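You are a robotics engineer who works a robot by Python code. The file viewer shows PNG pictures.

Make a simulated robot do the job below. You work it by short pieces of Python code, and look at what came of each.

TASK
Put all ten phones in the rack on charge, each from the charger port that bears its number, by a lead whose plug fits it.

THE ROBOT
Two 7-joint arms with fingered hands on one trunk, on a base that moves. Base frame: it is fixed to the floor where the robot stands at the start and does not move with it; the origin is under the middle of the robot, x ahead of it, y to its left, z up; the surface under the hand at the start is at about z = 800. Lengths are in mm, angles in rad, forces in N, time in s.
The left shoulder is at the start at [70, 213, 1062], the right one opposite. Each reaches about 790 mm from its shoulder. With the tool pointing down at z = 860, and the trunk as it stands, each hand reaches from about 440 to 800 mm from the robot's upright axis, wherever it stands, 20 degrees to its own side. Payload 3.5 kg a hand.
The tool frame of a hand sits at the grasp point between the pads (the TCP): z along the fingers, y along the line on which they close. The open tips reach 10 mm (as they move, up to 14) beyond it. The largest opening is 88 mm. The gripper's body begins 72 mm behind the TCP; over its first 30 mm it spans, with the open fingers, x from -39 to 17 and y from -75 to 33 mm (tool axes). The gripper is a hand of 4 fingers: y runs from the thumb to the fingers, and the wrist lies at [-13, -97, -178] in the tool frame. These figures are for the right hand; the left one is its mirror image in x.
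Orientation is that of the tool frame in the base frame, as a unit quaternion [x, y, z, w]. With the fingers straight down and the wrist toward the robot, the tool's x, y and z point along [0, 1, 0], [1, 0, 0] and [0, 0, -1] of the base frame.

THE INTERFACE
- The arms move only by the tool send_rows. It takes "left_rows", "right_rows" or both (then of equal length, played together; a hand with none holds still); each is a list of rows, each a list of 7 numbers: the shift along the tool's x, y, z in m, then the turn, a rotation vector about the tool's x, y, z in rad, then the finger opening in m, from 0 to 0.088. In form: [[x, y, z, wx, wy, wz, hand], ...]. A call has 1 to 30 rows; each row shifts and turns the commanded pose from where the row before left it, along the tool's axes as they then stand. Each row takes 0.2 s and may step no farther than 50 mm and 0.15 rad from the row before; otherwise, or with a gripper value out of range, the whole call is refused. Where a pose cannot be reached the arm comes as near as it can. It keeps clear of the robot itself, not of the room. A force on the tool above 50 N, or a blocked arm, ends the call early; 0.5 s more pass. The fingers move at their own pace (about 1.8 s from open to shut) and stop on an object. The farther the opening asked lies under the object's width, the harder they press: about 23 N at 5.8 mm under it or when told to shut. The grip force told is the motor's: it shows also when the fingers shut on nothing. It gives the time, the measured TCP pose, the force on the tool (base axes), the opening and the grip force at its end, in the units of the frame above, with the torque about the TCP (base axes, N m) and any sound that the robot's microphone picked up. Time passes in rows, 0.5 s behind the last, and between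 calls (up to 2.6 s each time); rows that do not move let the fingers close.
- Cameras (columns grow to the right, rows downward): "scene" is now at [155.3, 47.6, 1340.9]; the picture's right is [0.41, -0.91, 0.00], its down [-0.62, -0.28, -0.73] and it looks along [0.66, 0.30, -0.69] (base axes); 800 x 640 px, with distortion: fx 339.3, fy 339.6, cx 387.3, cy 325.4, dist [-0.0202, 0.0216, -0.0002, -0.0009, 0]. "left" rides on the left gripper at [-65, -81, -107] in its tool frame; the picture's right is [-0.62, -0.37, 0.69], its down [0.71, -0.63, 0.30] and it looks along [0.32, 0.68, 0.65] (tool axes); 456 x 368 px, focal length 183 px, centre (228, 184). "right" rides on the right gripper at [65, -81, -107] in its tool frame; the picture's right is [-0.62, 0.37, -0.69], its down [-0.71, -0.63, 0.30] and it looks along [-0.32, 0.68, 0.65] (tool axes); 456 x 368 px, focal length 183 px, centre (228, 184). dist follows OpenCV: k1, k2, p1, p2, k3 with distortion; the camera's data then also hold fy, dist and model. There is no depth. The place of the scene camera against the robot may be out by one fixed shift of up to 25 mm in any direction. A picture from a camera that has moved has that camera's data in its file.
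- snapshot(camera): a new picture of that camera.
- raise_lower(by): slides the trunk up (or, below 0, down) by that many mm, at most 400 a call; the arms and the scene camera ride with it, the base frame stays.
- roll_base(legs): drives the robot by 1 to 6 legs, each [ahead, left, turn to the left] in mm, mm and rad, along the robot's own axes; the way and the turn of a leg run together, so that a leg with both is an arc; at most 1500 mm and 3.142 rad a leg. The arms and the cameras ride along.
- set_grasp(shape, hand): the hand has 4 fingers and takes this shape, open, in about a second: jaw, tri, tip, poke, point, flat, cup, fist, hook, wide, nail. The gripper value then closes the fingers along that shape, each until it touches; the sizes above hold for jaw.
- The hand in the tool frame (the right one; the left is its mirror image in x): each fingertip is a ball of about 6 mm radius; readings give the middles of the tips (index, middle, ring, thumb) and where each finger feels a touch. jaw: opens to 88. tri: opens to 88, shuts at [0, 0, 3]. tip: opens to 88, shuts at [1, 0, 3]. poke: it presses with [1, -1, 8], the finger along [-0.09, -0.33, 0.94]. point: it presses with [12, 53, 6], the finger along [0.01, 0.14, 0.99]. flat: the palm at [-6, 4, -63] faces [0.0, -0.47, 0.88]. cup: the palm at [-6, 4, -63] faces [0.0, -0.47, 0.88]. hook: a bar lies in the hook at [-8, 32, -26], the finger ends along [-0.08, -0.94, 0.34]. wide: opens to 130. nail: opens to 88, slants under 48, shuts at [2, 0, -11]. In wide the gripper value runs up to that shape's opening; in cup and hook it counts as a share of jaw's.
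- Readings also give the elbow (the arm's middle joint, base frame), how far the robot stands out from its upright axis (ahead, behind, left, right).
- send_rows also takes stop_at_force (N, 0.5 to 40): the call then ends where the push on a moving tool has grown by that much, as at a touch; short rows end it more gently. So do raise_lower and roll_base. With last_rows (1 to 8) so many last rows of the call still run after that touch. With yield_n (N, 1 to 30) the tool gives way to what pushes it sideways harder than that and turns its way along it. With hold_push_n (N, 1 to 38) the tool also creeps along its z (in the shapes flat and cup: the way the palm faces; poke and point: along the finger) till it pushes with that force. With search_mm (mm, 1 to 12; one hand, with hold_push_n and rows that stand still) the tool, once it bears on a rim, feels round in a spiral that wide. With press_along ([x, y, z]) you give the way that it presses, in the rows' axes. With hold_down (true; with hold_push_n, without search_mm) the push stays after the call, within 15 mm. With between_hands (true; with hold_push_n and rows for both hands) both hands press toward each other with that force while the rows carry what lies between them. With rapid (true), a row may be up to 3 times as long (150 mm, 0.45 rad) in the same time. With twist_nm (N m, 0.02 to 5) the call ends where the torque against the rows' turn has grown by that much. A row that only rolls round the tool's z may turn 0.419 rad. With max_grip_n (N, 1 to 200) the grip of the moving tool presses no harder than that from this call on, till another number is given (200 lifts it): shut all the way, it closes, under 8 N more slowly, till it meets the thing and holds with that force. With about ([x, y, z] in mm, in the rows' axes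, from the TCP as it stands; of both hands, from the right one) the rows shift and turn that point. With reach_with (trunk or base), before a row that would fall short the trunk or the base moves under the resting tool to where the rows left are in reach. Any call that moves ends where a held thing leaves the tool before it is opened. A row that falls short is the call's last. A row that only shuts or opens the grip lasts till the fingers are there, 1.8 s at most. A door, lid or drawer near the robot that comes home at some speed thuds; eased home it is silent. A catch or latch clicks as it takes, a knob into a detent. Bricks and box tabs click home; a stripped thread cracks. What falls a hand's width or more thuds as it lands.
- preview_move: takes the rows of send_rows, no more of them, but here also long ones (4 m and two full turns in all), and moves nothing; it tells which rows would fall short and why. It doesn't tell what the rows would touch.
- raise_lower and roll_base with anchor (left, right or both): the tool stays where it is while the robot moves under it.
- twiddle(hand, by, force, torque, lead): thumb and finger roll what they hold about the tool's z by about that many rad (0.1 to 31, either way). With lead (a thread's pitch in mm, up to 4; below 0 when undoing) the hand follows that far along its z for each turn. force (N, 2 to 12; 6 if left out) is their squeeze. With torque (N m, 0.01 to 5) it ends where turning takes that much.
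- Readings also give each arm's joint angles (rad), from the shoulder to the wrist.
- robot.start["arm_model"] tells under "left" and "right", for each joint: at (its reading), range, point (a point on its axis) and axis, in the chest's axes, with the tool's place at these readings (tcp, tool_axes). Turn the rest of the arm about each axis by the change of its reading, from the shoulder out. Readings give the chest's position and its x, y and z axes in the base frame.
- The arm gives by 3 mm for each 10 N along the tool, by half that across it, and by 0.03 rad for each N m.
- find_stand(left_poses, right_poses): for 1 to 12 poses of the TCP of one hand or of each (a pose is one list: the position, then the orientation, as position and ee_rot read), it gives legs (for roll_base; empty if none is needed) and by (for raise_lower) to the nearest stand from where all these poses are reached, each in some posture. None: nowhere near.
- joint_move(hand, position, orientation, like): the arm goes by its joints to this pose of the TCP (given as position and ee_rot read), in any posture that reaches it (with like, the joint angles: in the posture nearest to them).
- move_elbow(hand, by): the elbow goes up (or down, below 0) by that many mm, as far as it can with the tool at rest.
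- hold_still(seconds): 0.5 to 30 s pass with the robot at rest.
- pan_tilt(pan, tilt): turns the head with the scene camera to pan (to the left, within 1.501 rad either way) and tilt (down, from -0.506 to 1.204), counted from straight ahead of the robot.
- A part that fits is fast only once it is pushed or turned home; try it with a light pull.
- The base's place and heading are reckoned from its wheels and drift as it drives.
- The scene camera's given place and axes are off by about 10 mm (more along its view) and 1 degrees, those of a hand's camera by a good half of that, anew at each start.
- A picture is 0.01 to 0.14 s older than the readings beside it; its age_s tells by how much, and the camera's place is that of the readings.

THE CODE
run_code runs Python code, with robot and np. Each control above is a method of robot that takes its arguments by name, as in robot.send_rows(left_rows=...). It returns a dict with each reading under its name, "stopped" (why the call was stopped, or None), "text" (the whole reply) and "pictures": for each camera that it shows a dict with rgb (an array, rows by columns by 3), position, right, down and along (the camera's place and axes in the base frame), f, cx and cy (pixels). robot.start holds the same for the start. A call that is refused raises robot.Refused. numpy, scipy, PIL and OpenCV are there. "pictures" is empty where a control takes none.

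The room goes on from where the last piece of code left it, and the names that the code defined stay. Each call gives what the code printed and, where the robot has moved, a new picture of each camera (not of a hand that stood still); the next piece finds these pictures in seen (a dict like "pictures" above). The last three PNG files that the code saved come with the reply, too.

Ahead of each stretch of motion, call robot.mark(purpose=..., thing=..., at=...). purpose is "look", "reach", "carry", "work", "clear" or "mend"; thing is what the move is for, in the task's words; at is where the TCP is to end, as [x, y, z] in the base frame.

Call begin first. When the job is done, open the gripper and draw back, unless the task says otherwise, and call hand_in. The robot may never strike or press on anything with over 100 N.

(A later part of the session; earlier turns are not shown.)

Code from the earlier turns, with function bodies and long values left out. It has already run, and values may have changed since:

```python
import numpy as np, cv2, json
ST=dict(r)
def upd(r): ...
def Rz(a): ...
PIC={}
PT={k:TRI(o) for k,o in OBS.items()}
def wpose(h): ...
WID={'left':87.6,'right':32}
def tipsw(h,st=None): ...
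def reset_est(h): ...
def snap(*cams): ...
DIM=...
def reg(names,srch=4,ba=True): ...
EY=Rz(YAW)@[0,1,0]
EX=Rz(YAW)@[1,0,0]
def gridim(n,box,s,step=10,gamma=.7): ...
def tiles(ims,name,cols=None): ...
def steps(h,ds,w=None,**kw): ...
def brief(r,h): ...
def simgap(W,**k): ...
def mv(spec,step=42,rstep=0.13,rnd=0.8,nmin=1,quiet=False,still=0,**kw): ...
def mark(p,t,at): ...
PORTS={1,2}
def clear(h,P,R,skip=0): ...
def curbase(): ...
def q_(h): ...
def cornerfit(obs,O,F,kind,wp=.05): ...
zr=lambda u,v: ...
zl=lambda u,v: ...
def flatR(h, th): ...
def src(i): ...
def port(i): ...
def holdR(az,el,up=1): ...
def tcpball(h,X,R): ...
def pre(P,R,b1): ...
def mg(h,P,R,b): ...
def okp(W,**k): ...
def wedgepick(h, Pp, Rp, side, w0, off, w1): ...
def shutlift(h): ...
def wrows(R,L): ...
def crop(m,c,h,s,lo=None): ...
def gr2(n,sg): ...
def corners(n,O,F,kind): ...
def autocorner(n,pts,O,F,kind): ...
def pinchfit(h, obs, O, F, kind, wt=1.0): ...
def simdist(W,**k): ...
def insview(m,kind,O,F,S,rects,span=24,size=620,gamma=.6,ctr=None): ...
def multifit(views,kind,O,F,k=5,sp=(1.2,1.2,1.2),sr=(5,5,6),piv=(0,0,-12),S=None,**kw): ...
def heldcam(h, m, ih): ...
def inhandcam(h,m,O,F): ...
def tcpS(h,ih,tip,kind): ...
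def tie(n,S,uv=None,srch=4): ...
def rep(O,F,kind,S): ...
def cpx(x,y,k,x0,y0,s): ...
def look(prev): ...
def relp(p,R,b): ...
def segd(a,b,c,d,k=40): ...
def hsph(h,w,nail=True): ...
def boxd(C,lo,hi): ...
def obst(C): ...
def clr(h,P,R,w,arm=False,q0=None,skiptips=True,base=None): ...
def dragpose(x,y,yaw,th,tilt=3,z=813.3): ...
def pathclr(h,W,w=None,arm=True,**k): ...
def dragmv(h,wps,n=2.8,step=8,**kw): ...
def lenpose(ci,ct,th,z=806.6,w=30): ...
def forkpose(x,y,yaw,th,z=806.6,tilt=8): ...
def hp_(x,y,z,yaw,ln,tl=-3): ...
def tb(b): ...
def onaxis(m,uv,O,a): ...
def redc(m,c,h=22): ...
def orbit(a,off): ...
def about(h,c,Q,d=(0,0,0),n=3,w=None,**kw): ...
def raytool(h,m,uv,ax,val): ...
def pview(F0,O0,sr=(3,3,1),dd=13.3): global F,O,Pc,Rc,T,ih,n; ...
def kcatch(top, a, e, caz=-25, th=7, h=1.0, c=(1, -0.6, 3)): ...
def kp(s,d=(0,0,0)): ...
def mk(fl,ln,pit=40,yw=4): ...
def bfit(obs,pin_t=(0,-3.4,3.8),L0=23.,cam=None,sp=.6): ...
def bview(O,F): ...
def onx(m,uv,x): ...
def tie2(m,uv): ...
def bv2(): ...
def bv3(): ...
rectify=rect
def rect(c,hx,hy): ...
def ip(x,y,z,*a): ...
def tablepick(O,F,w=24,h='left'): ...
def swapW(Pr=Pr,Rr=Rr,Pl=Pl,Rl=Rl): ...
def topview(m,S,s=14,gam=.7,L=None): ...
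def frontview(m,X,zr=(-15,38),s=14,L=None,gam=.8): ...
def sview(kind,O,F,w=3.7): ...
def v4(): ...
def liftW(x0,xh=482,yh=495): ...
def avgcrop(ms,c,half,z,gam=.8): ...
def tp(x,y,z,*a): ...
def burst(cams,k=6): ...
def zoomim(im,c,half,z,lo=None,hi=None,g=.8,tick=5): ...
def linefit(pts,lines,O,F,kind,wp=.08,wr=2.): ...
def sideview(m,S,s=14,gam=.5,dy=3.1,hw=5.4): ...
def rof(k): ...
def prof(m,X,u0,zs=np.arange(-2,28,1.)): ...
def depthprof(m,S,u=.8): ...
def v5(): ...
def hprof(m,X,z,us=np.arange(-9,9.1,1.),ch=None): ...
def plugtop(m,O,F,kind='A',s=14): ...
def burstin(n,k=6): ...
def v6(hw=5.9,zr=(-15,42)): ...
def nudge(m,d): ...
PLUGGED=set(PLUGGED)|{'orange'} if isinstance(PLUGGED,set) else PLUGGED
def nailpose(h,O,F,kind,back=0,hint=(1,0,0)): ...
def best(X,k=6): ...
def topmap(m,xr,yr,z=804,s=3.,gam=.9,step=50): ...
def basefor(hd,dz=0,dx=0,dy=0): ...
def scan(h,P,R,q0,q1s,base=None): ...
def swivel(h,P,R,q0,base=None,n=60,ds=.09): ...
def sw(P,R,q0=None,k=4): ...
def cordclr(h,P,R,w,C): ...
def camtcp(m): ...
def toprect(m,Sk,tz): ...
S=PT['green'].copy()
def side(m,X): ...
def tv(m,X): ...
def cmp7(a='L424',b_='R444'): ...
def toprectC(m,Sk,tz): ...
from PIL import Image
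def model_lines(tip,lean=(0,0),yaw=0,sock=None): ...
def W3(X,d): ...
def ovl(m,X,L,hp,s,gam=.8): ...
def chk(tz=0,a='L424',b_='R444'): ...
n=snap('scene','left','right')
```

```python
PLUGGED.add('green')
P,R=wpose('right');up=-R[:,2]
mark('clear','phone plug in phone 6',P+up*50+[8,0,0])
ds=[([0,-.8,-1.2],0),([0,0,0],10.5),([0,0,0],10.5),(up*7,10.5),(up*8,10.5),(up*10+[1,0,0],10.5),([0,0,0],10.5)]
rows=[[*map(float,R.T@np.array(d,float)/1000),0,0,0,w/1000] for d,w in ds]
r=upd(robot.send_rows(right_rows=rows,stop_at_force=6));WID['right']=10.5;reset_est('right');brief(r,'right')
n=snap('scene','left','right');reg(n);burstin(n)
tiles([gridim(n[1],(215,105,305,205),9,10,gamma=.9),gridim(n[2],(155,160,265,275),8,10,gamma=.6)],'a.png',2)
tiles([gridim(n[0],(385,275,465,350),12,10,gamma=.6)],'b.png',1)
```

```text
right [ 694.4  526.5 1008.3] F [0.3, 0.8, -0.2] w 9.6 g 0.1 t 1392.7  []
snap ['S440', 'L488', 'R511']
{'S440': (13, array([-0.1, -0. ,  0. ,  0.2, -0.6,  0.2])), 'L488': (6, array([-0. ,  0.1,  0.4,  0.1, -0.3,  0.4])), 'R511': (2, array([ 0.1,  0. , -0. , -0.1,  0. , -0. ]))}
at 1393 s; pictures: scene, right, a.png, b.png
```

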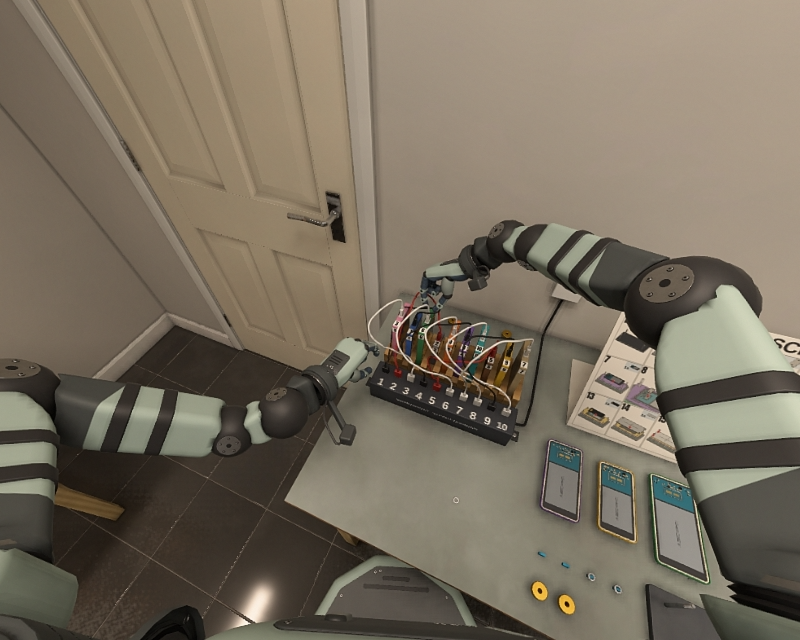

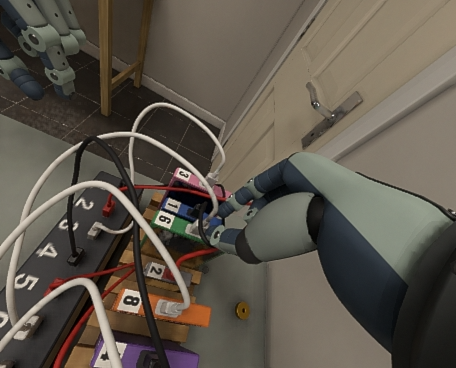

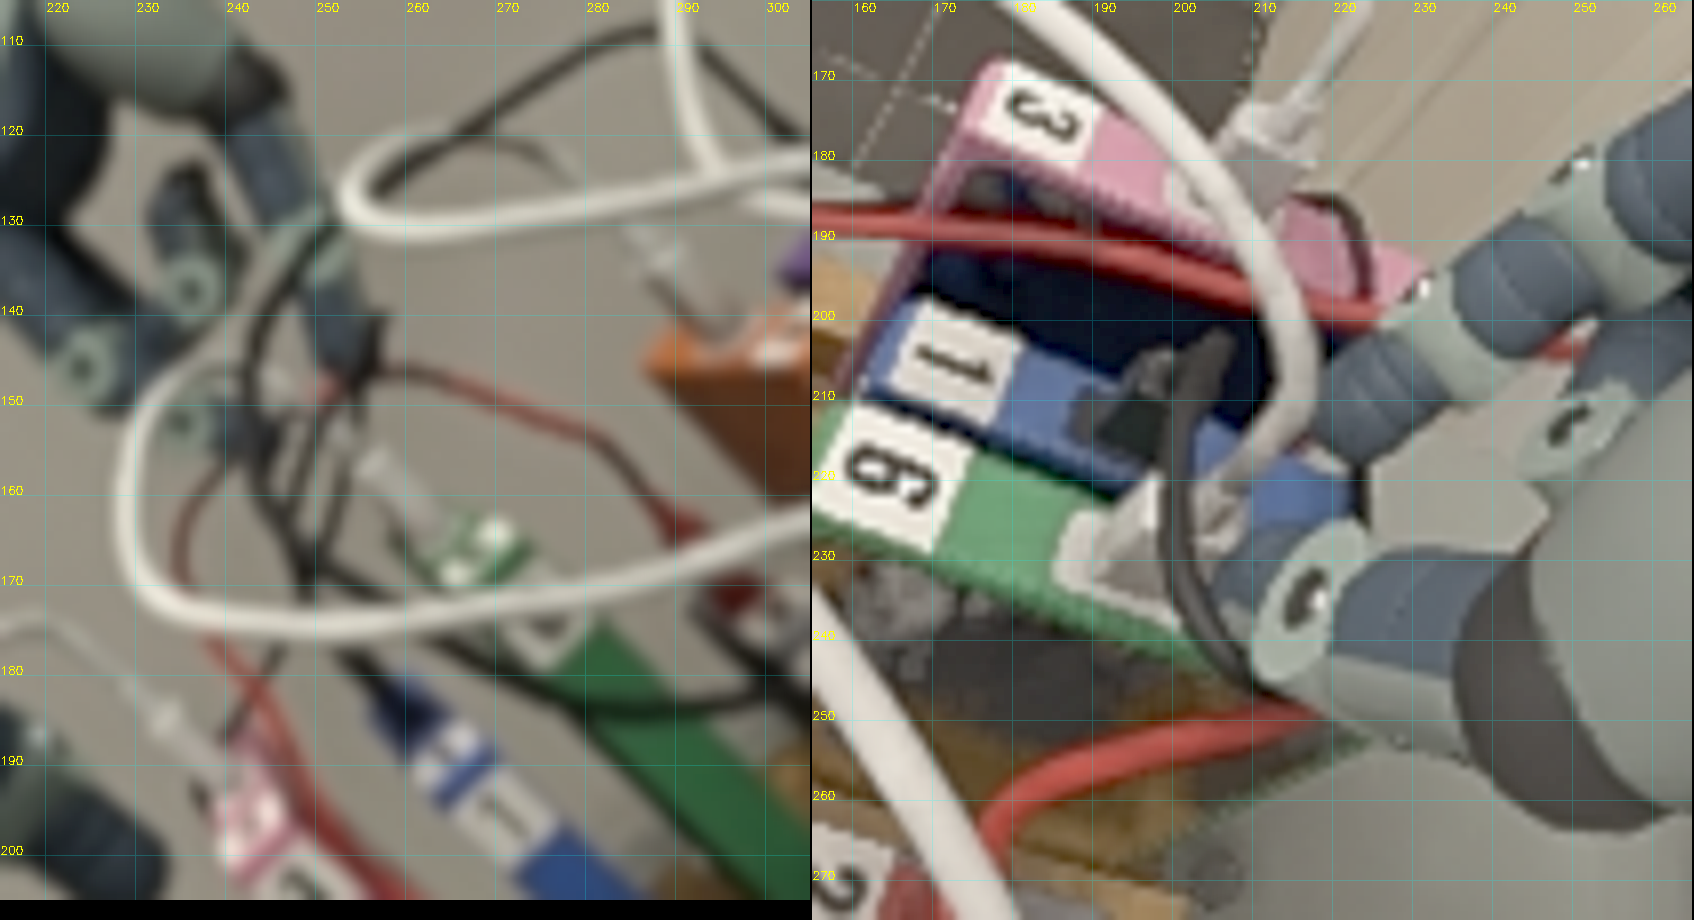

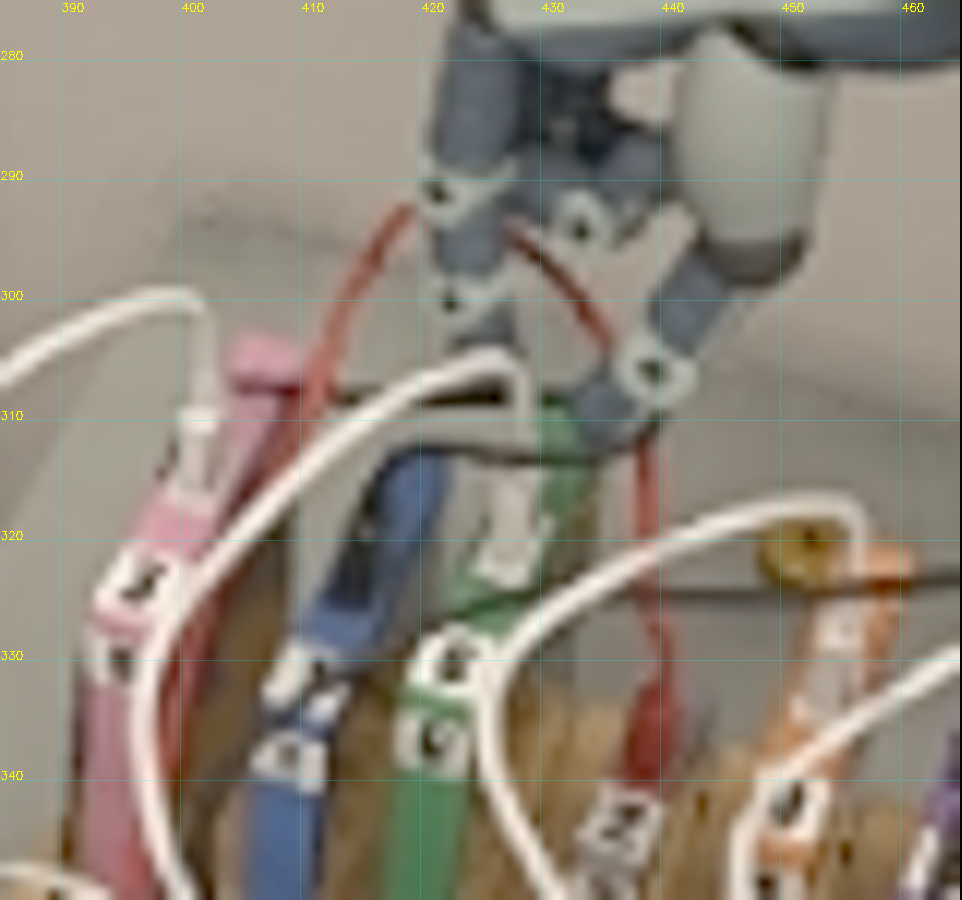

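```python
mark('clear','phone plug in phone 6',wpose('right')[0]+[7,3,52])
r=steps('right',[[1.5,2,8],[2,2,10],[2,0,14],[1.5,-1,20]],stop_at_force=3)
n=snap('scene','left','right');reg(n);burstin(n)
tiles([gridim(n[1],(195,85,305,205),7,10,gamma=.9),gridim(n[2],(125,160,255,285),7,10,gamma=.6)],'a.png',2)
tiles([gridim(n[0],(375,255,475,350),10,10,gamma=.6)],'b.png',1)
```

```text
right [ 699.9  530.4 1026.3] F [-0.1, -0.3, 0.1] w 9.7 g 0.1 t 1394.4 stopped in row 3 (right hand): the force on the tool changed by as muc []
   moved [ 4.84  3.94 18.35]
snap ['S441', 'L489', 'R512']
{'S441': (13, array([-0.1, -0. , -0. ,  0. , -0.4,  0.3])), 'L489': (6, array([ 0.1,  0. ,  0.4,  0.2, -0.1,  0.3])), 'R512': (1, array([-0.4, -0.1, -0.4,  0. , -0.8,  0.3]))}
at 1394 s; pictures: scene, right, a.png, b.png
```

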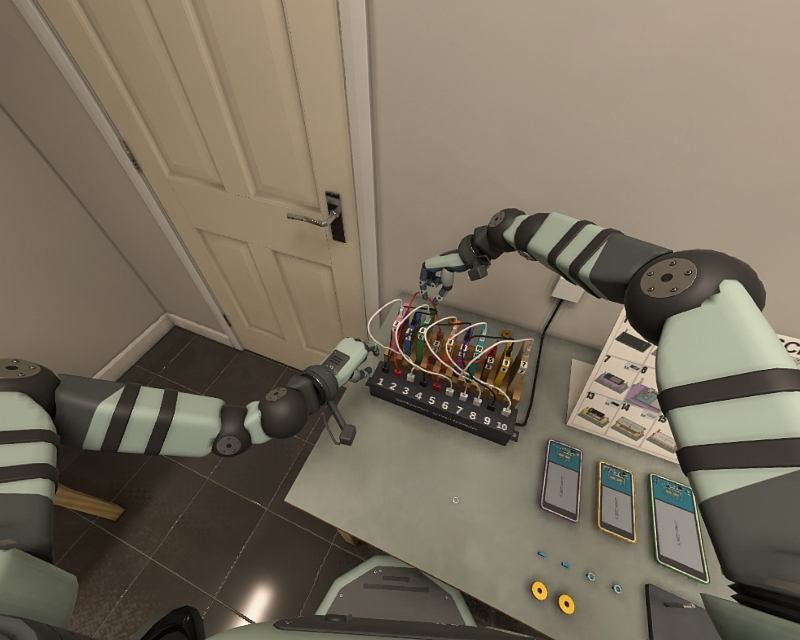

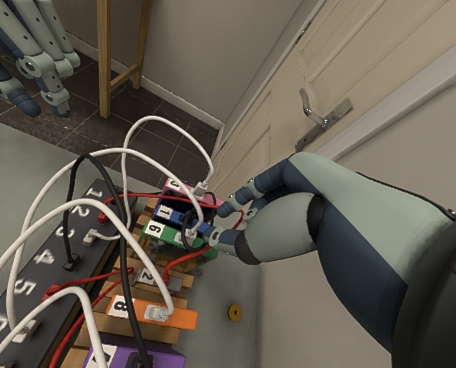

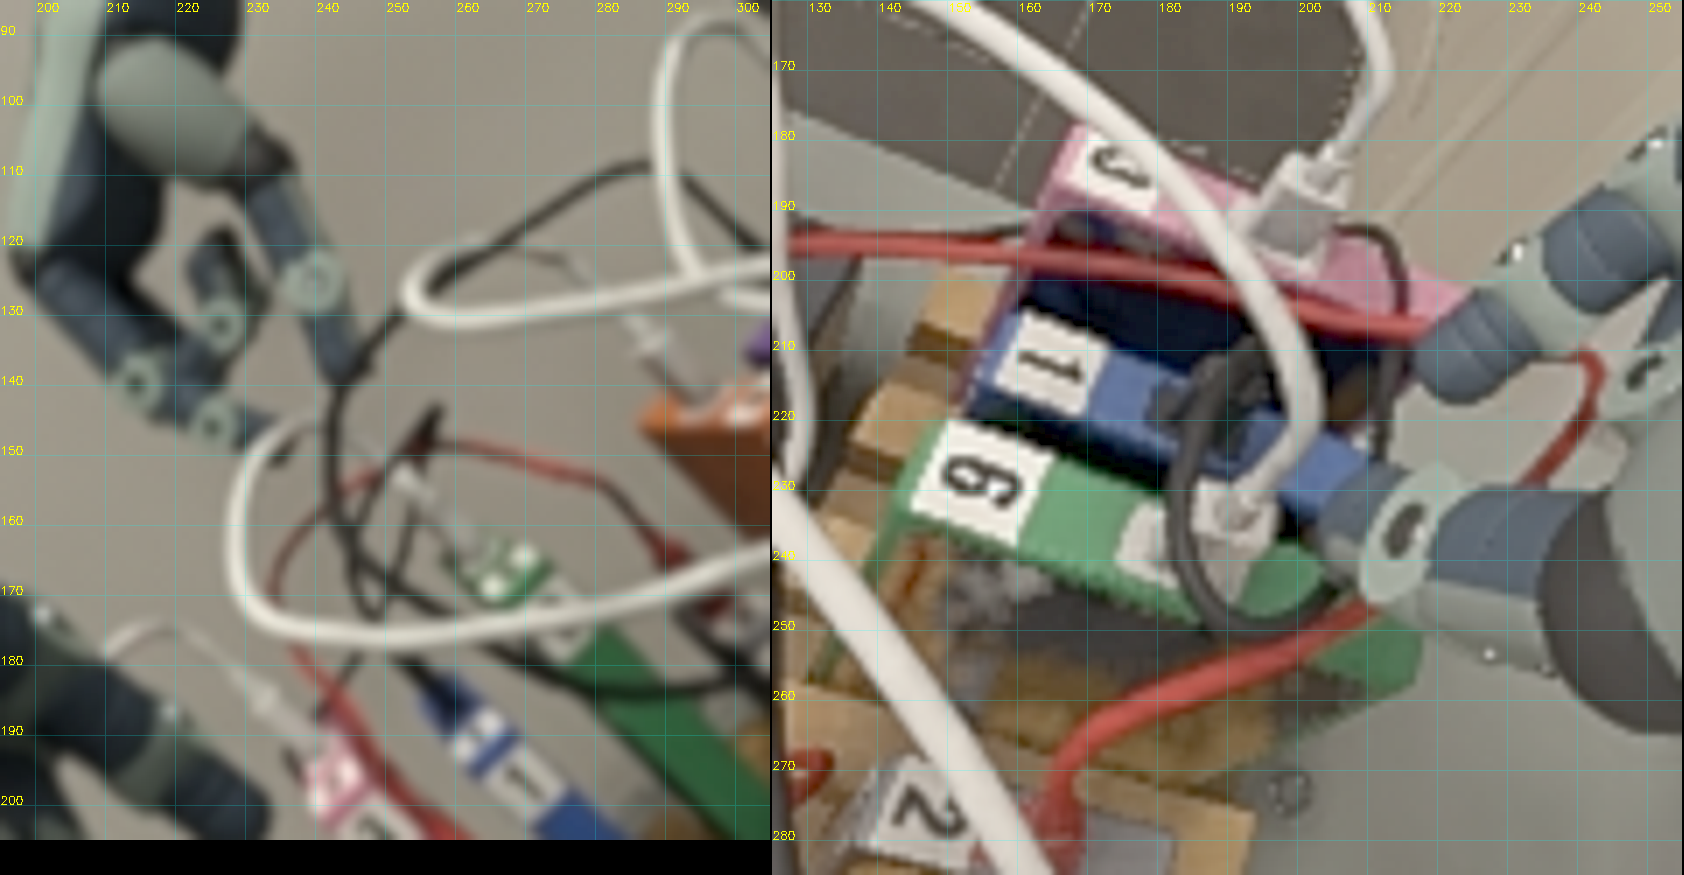

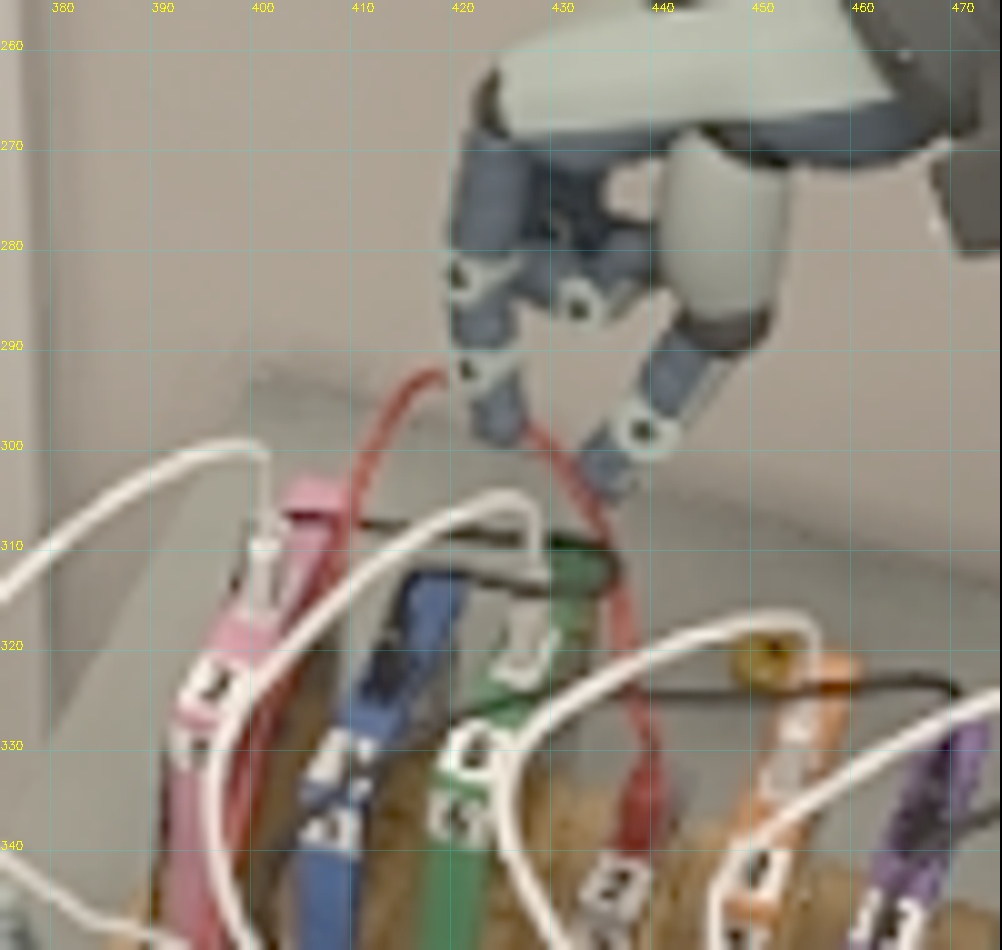

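```python
P,R=wpose('right');R1=Rz(13)@R
W={'right':[(P+[3,0,30],R,10.5),(np.array([690,490,1092.]),R1,22)]}
print(okp(W));pathclr('right',W)
mark('clear','phone plug in phone 6',np.array([690,490,1092.]))
r=mv(W,step=25)
n=snap('scene','left','right');reg(n);burstin(n)
for m,f in zip(n[1:],['l.png','r.png']):
    im=Image.fromarray(PIC[m]['p']['rgb']);im.resize((im.width*3,im.height*3),Image.BICUBIC).save(f)
tiles([gridim(n[0],(360,280,550,450),8,10,gamma=.7)],'b.png',1)
```

```text
True
['86', '99', '99']
right [ 688.9  489.8 1092.1] F [1.3, 0.3, 0.6] w 19.9 g 0.0 t 1395.8  []
   err [-2.3 -0.4  0.2] [-0.3 -0.2  0.2] q [1.9, 0.2, 0.6, 0.9, -0.1, -1.1, -1.0]
snap ['S442', 'L490', 'R513']
{'S442': (12, array([-0.1, -0. , -0. ,  0.2, -0.6,  0.2])), 'L490': (6, array([ 0. ,  0.2,  0.5,  0.1, -0.3,  0.4])), 'R513': (1, array([-0.3, -0.1, -0.2,  0.1, -0.6,  0.2]))}
at 1396 s; pictures: scene, right, l.png, r.png, b.png
```

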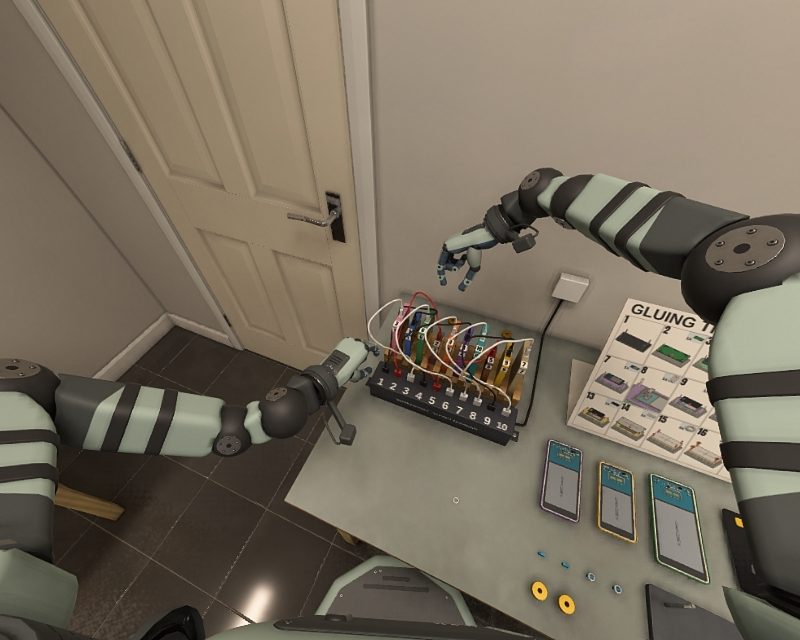

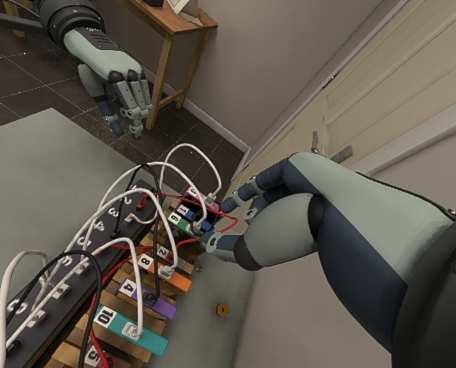

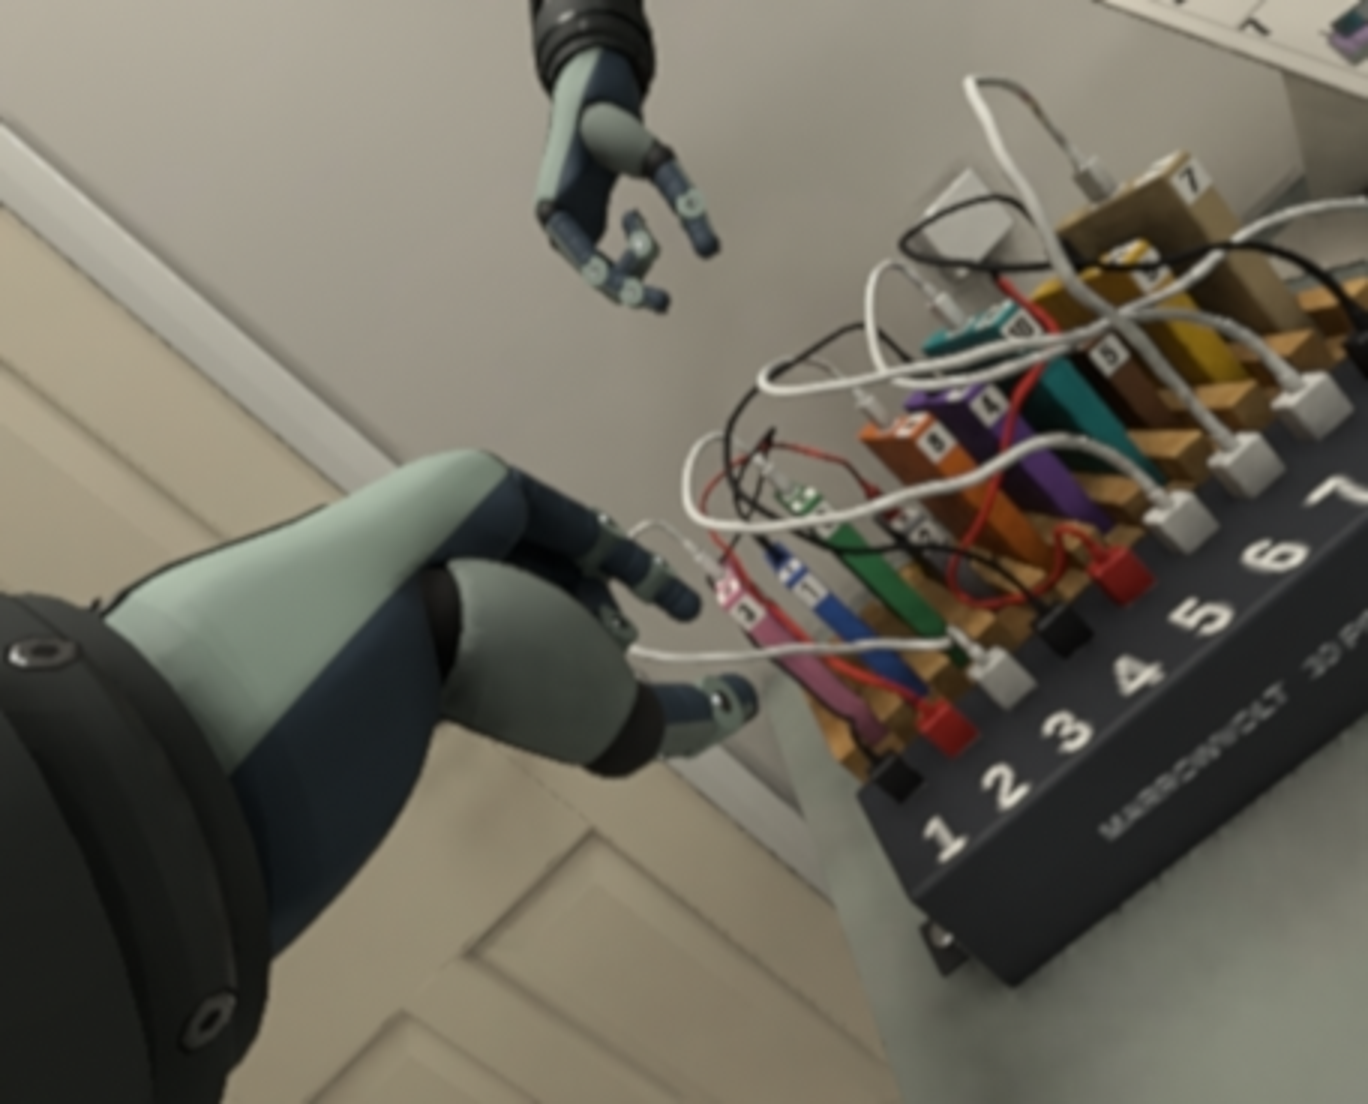

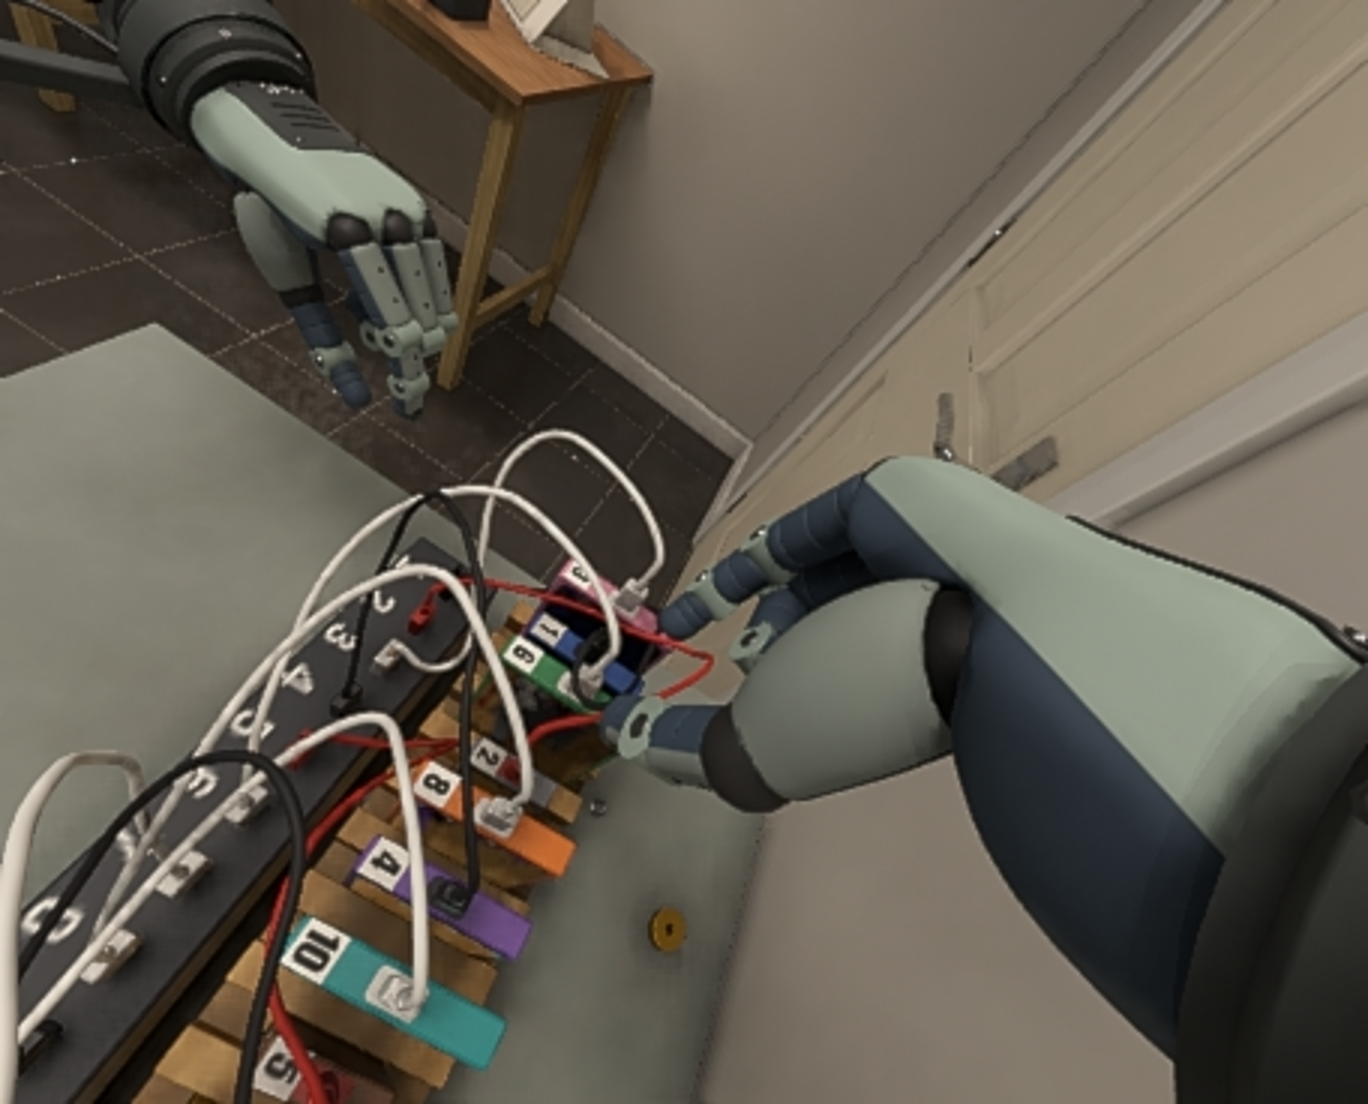

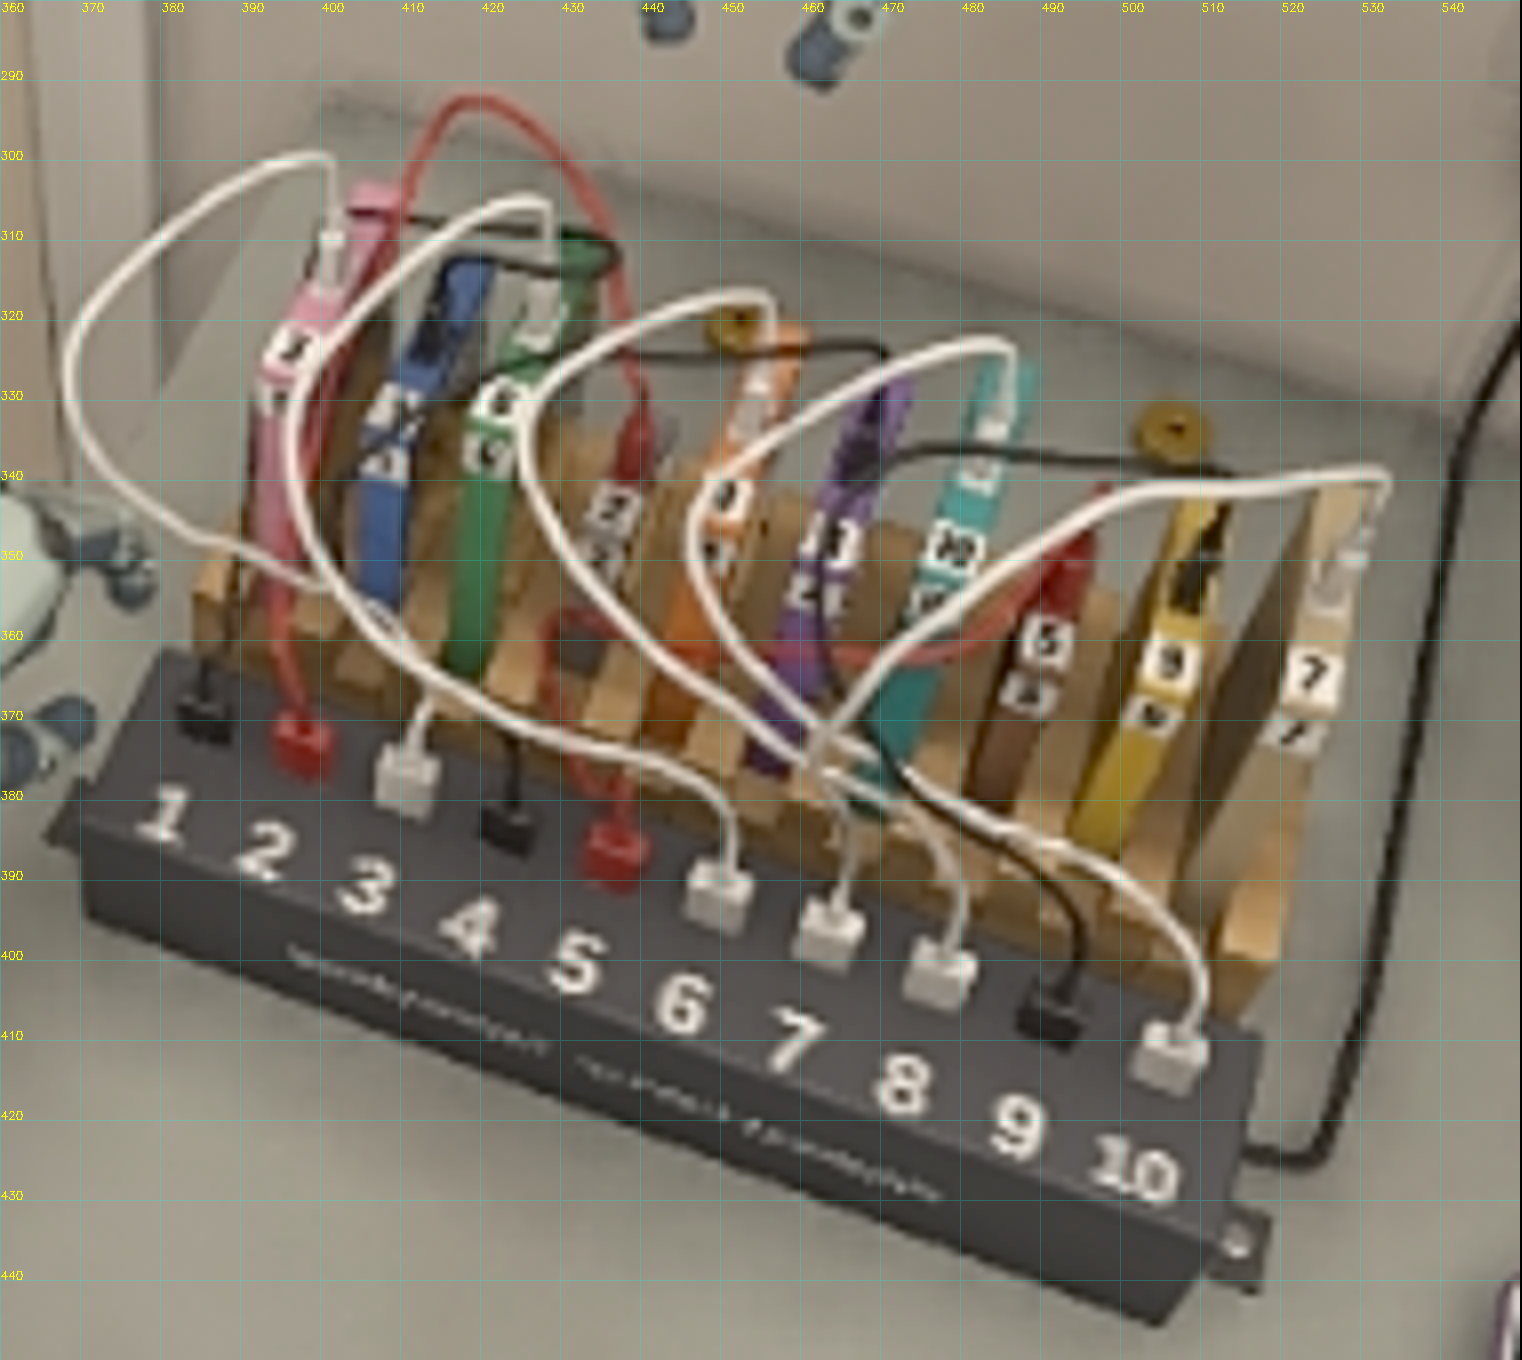

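```python
print(DIM); print(PORTS if not isinstance(PORTS,dict) else list(PORTS.items())[:3])
def portfront(m,k):
    X=port(k);D=DIM['A'];w=D['W']/2;L=D['L']
    return rectify(m,X-D['T']/2*EX,-EY,[0,0,1],(-14,14),(-6,30),s=7,gam=.6,lines=[((-w,0),(-w,L)),((w,0),(w,L)),((-w,L),(-w+2,L)),((w-2,L),(w,L)),((-w,0),(-w+2,0)),((w-2,0),(w,0))])
tiles([portfront(n[1],k) for k in range(1,11)]+[portfront(n[0],k) for k in range(1,11)],'a.png',10)
NUM={1:'blue',2:'grey',3:'pink',4:'purple',5:'brown',6:'green',7:'beige',8:'orange',9:'yellow',10:'teal'}
tiles([frontview(n[1],PT[NUM[k]],(-14,40),s=7,gam=.7) for k in range(1,11)]+[frontview(n[0],PT[NUM[k]],(-14,40),s=7,gam=.7) for k in range(1,11)],'b.png',10)
```

```text
{'A': {'L': 19.8, 'W': 15.8, 'T': 7.2, 'l': 9.2, 'w': 12, 't': 4.5}, 'C': {'L': 19.6, 'W': 11.8, 'T': 6.2, 'l': 6.5, 'w': 8.3, 't': 2.5}, 'M': {'L': 19, 'W': 10.8, 'T': 6.2, 'l': 5.6, 'w': 6.8, 't': 1.9}, 'P': {'L': 19.6, 'W': 8.2, 'T': 8.2, 'l': 9.3, 'w': 3.5, 't': 3.5}}
{1, 2, 3, 4, 5, 6, 7, 8, 9, 10}
at 1396 s; pictures: a.png, b.png
```

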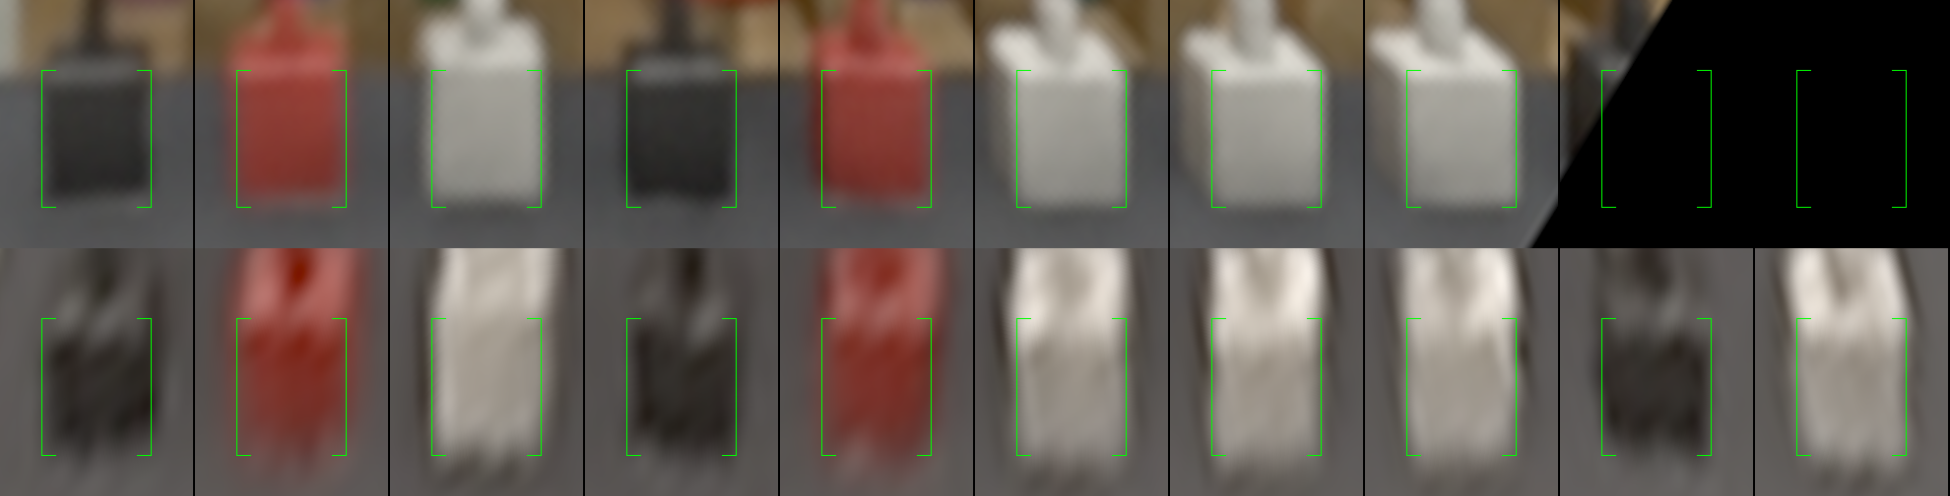

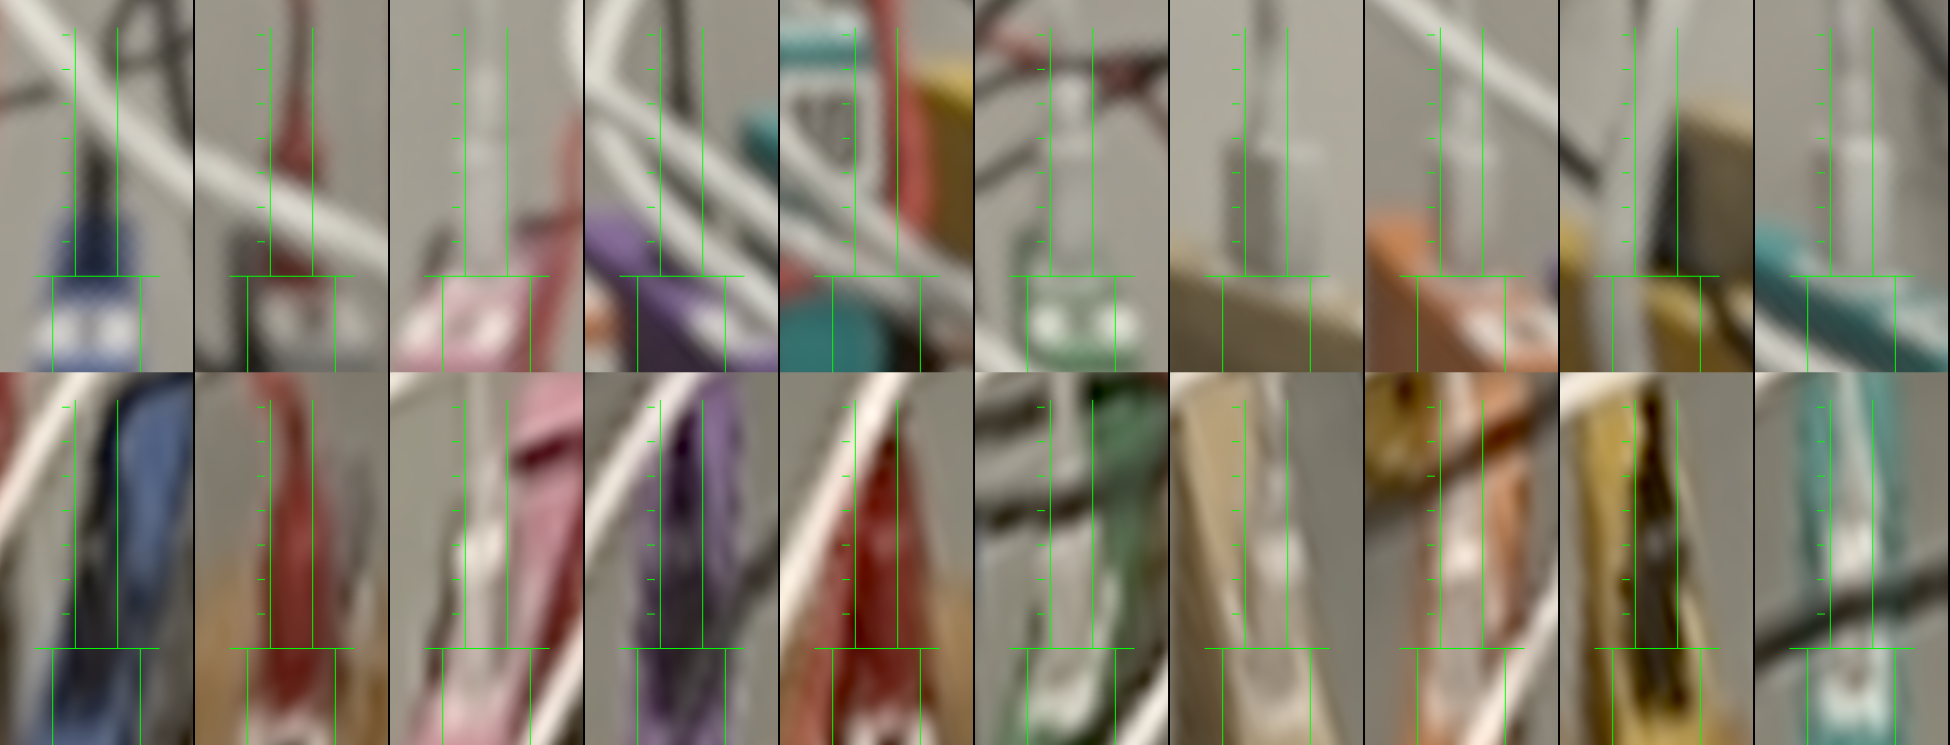

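```python
P,R=wpose('right');PL,RLn=wpose('left')
W={'right':[(np.array([660,410,1096.]),R,30),(np.array([620,330,1085.]),R,40)],'left':[(PL+[-30,4,5],RLn,30),(PL+[-60,8,10],RLn,40)]}
print(okp(W));simgap(W)
mark('clear','hands away from the rack',np.array([620,330,1085.]))
r=mv(W,step=30)
n=snap('scene','left','right');reg(n);burstin(n)
for m,f in zip(n[1:],['l.png','r.png']):
    im=Image.fromarray(PIC[m]['p']['rgb']);im.resize((im.width*3,im.height*3),Image.BICUBIC).save(f)
```

```text
True
gaps [163, 178, 197, 216, 237, 250]
right [ 619.4  329.3 1086.3] F [-0.4, -0.1, -0.5] w 38.8 g 0.0 t 1398.4  []
   err [-0.9 -1.1  2.2] [ 0.  -0.1 -0. ] q [2.3, 0.6, 0.3, 1.6, -0.1, -0.9, -1.3]
left [ 468.6  591.  1004.1] F [-0.7, 0.9, -0.1] w 40.0 g 0.1 t 1398.4  []
   err [ 0.2  3.  -0.5] [ 0.  -0.   0.1] q [1.3, 1.0, 0.8, 2.3, -0.8, 0.6, -2.1]
snap ['S443', 'L491', 'R514']
{'S443': (13, array([-0. , -0. ,  0. ,  0.2, -0.5,  0.3])), 'L491': (8, array([-0.2,  0.1,  0.4, -0.1, -0.6,  0.3])), 'R514': (7, array([-0. ,  0. , -0.1, -0.1, -0.1,  0. ]))}
at 1398 s; pictures: scene, right, left, l.png, r.png
```

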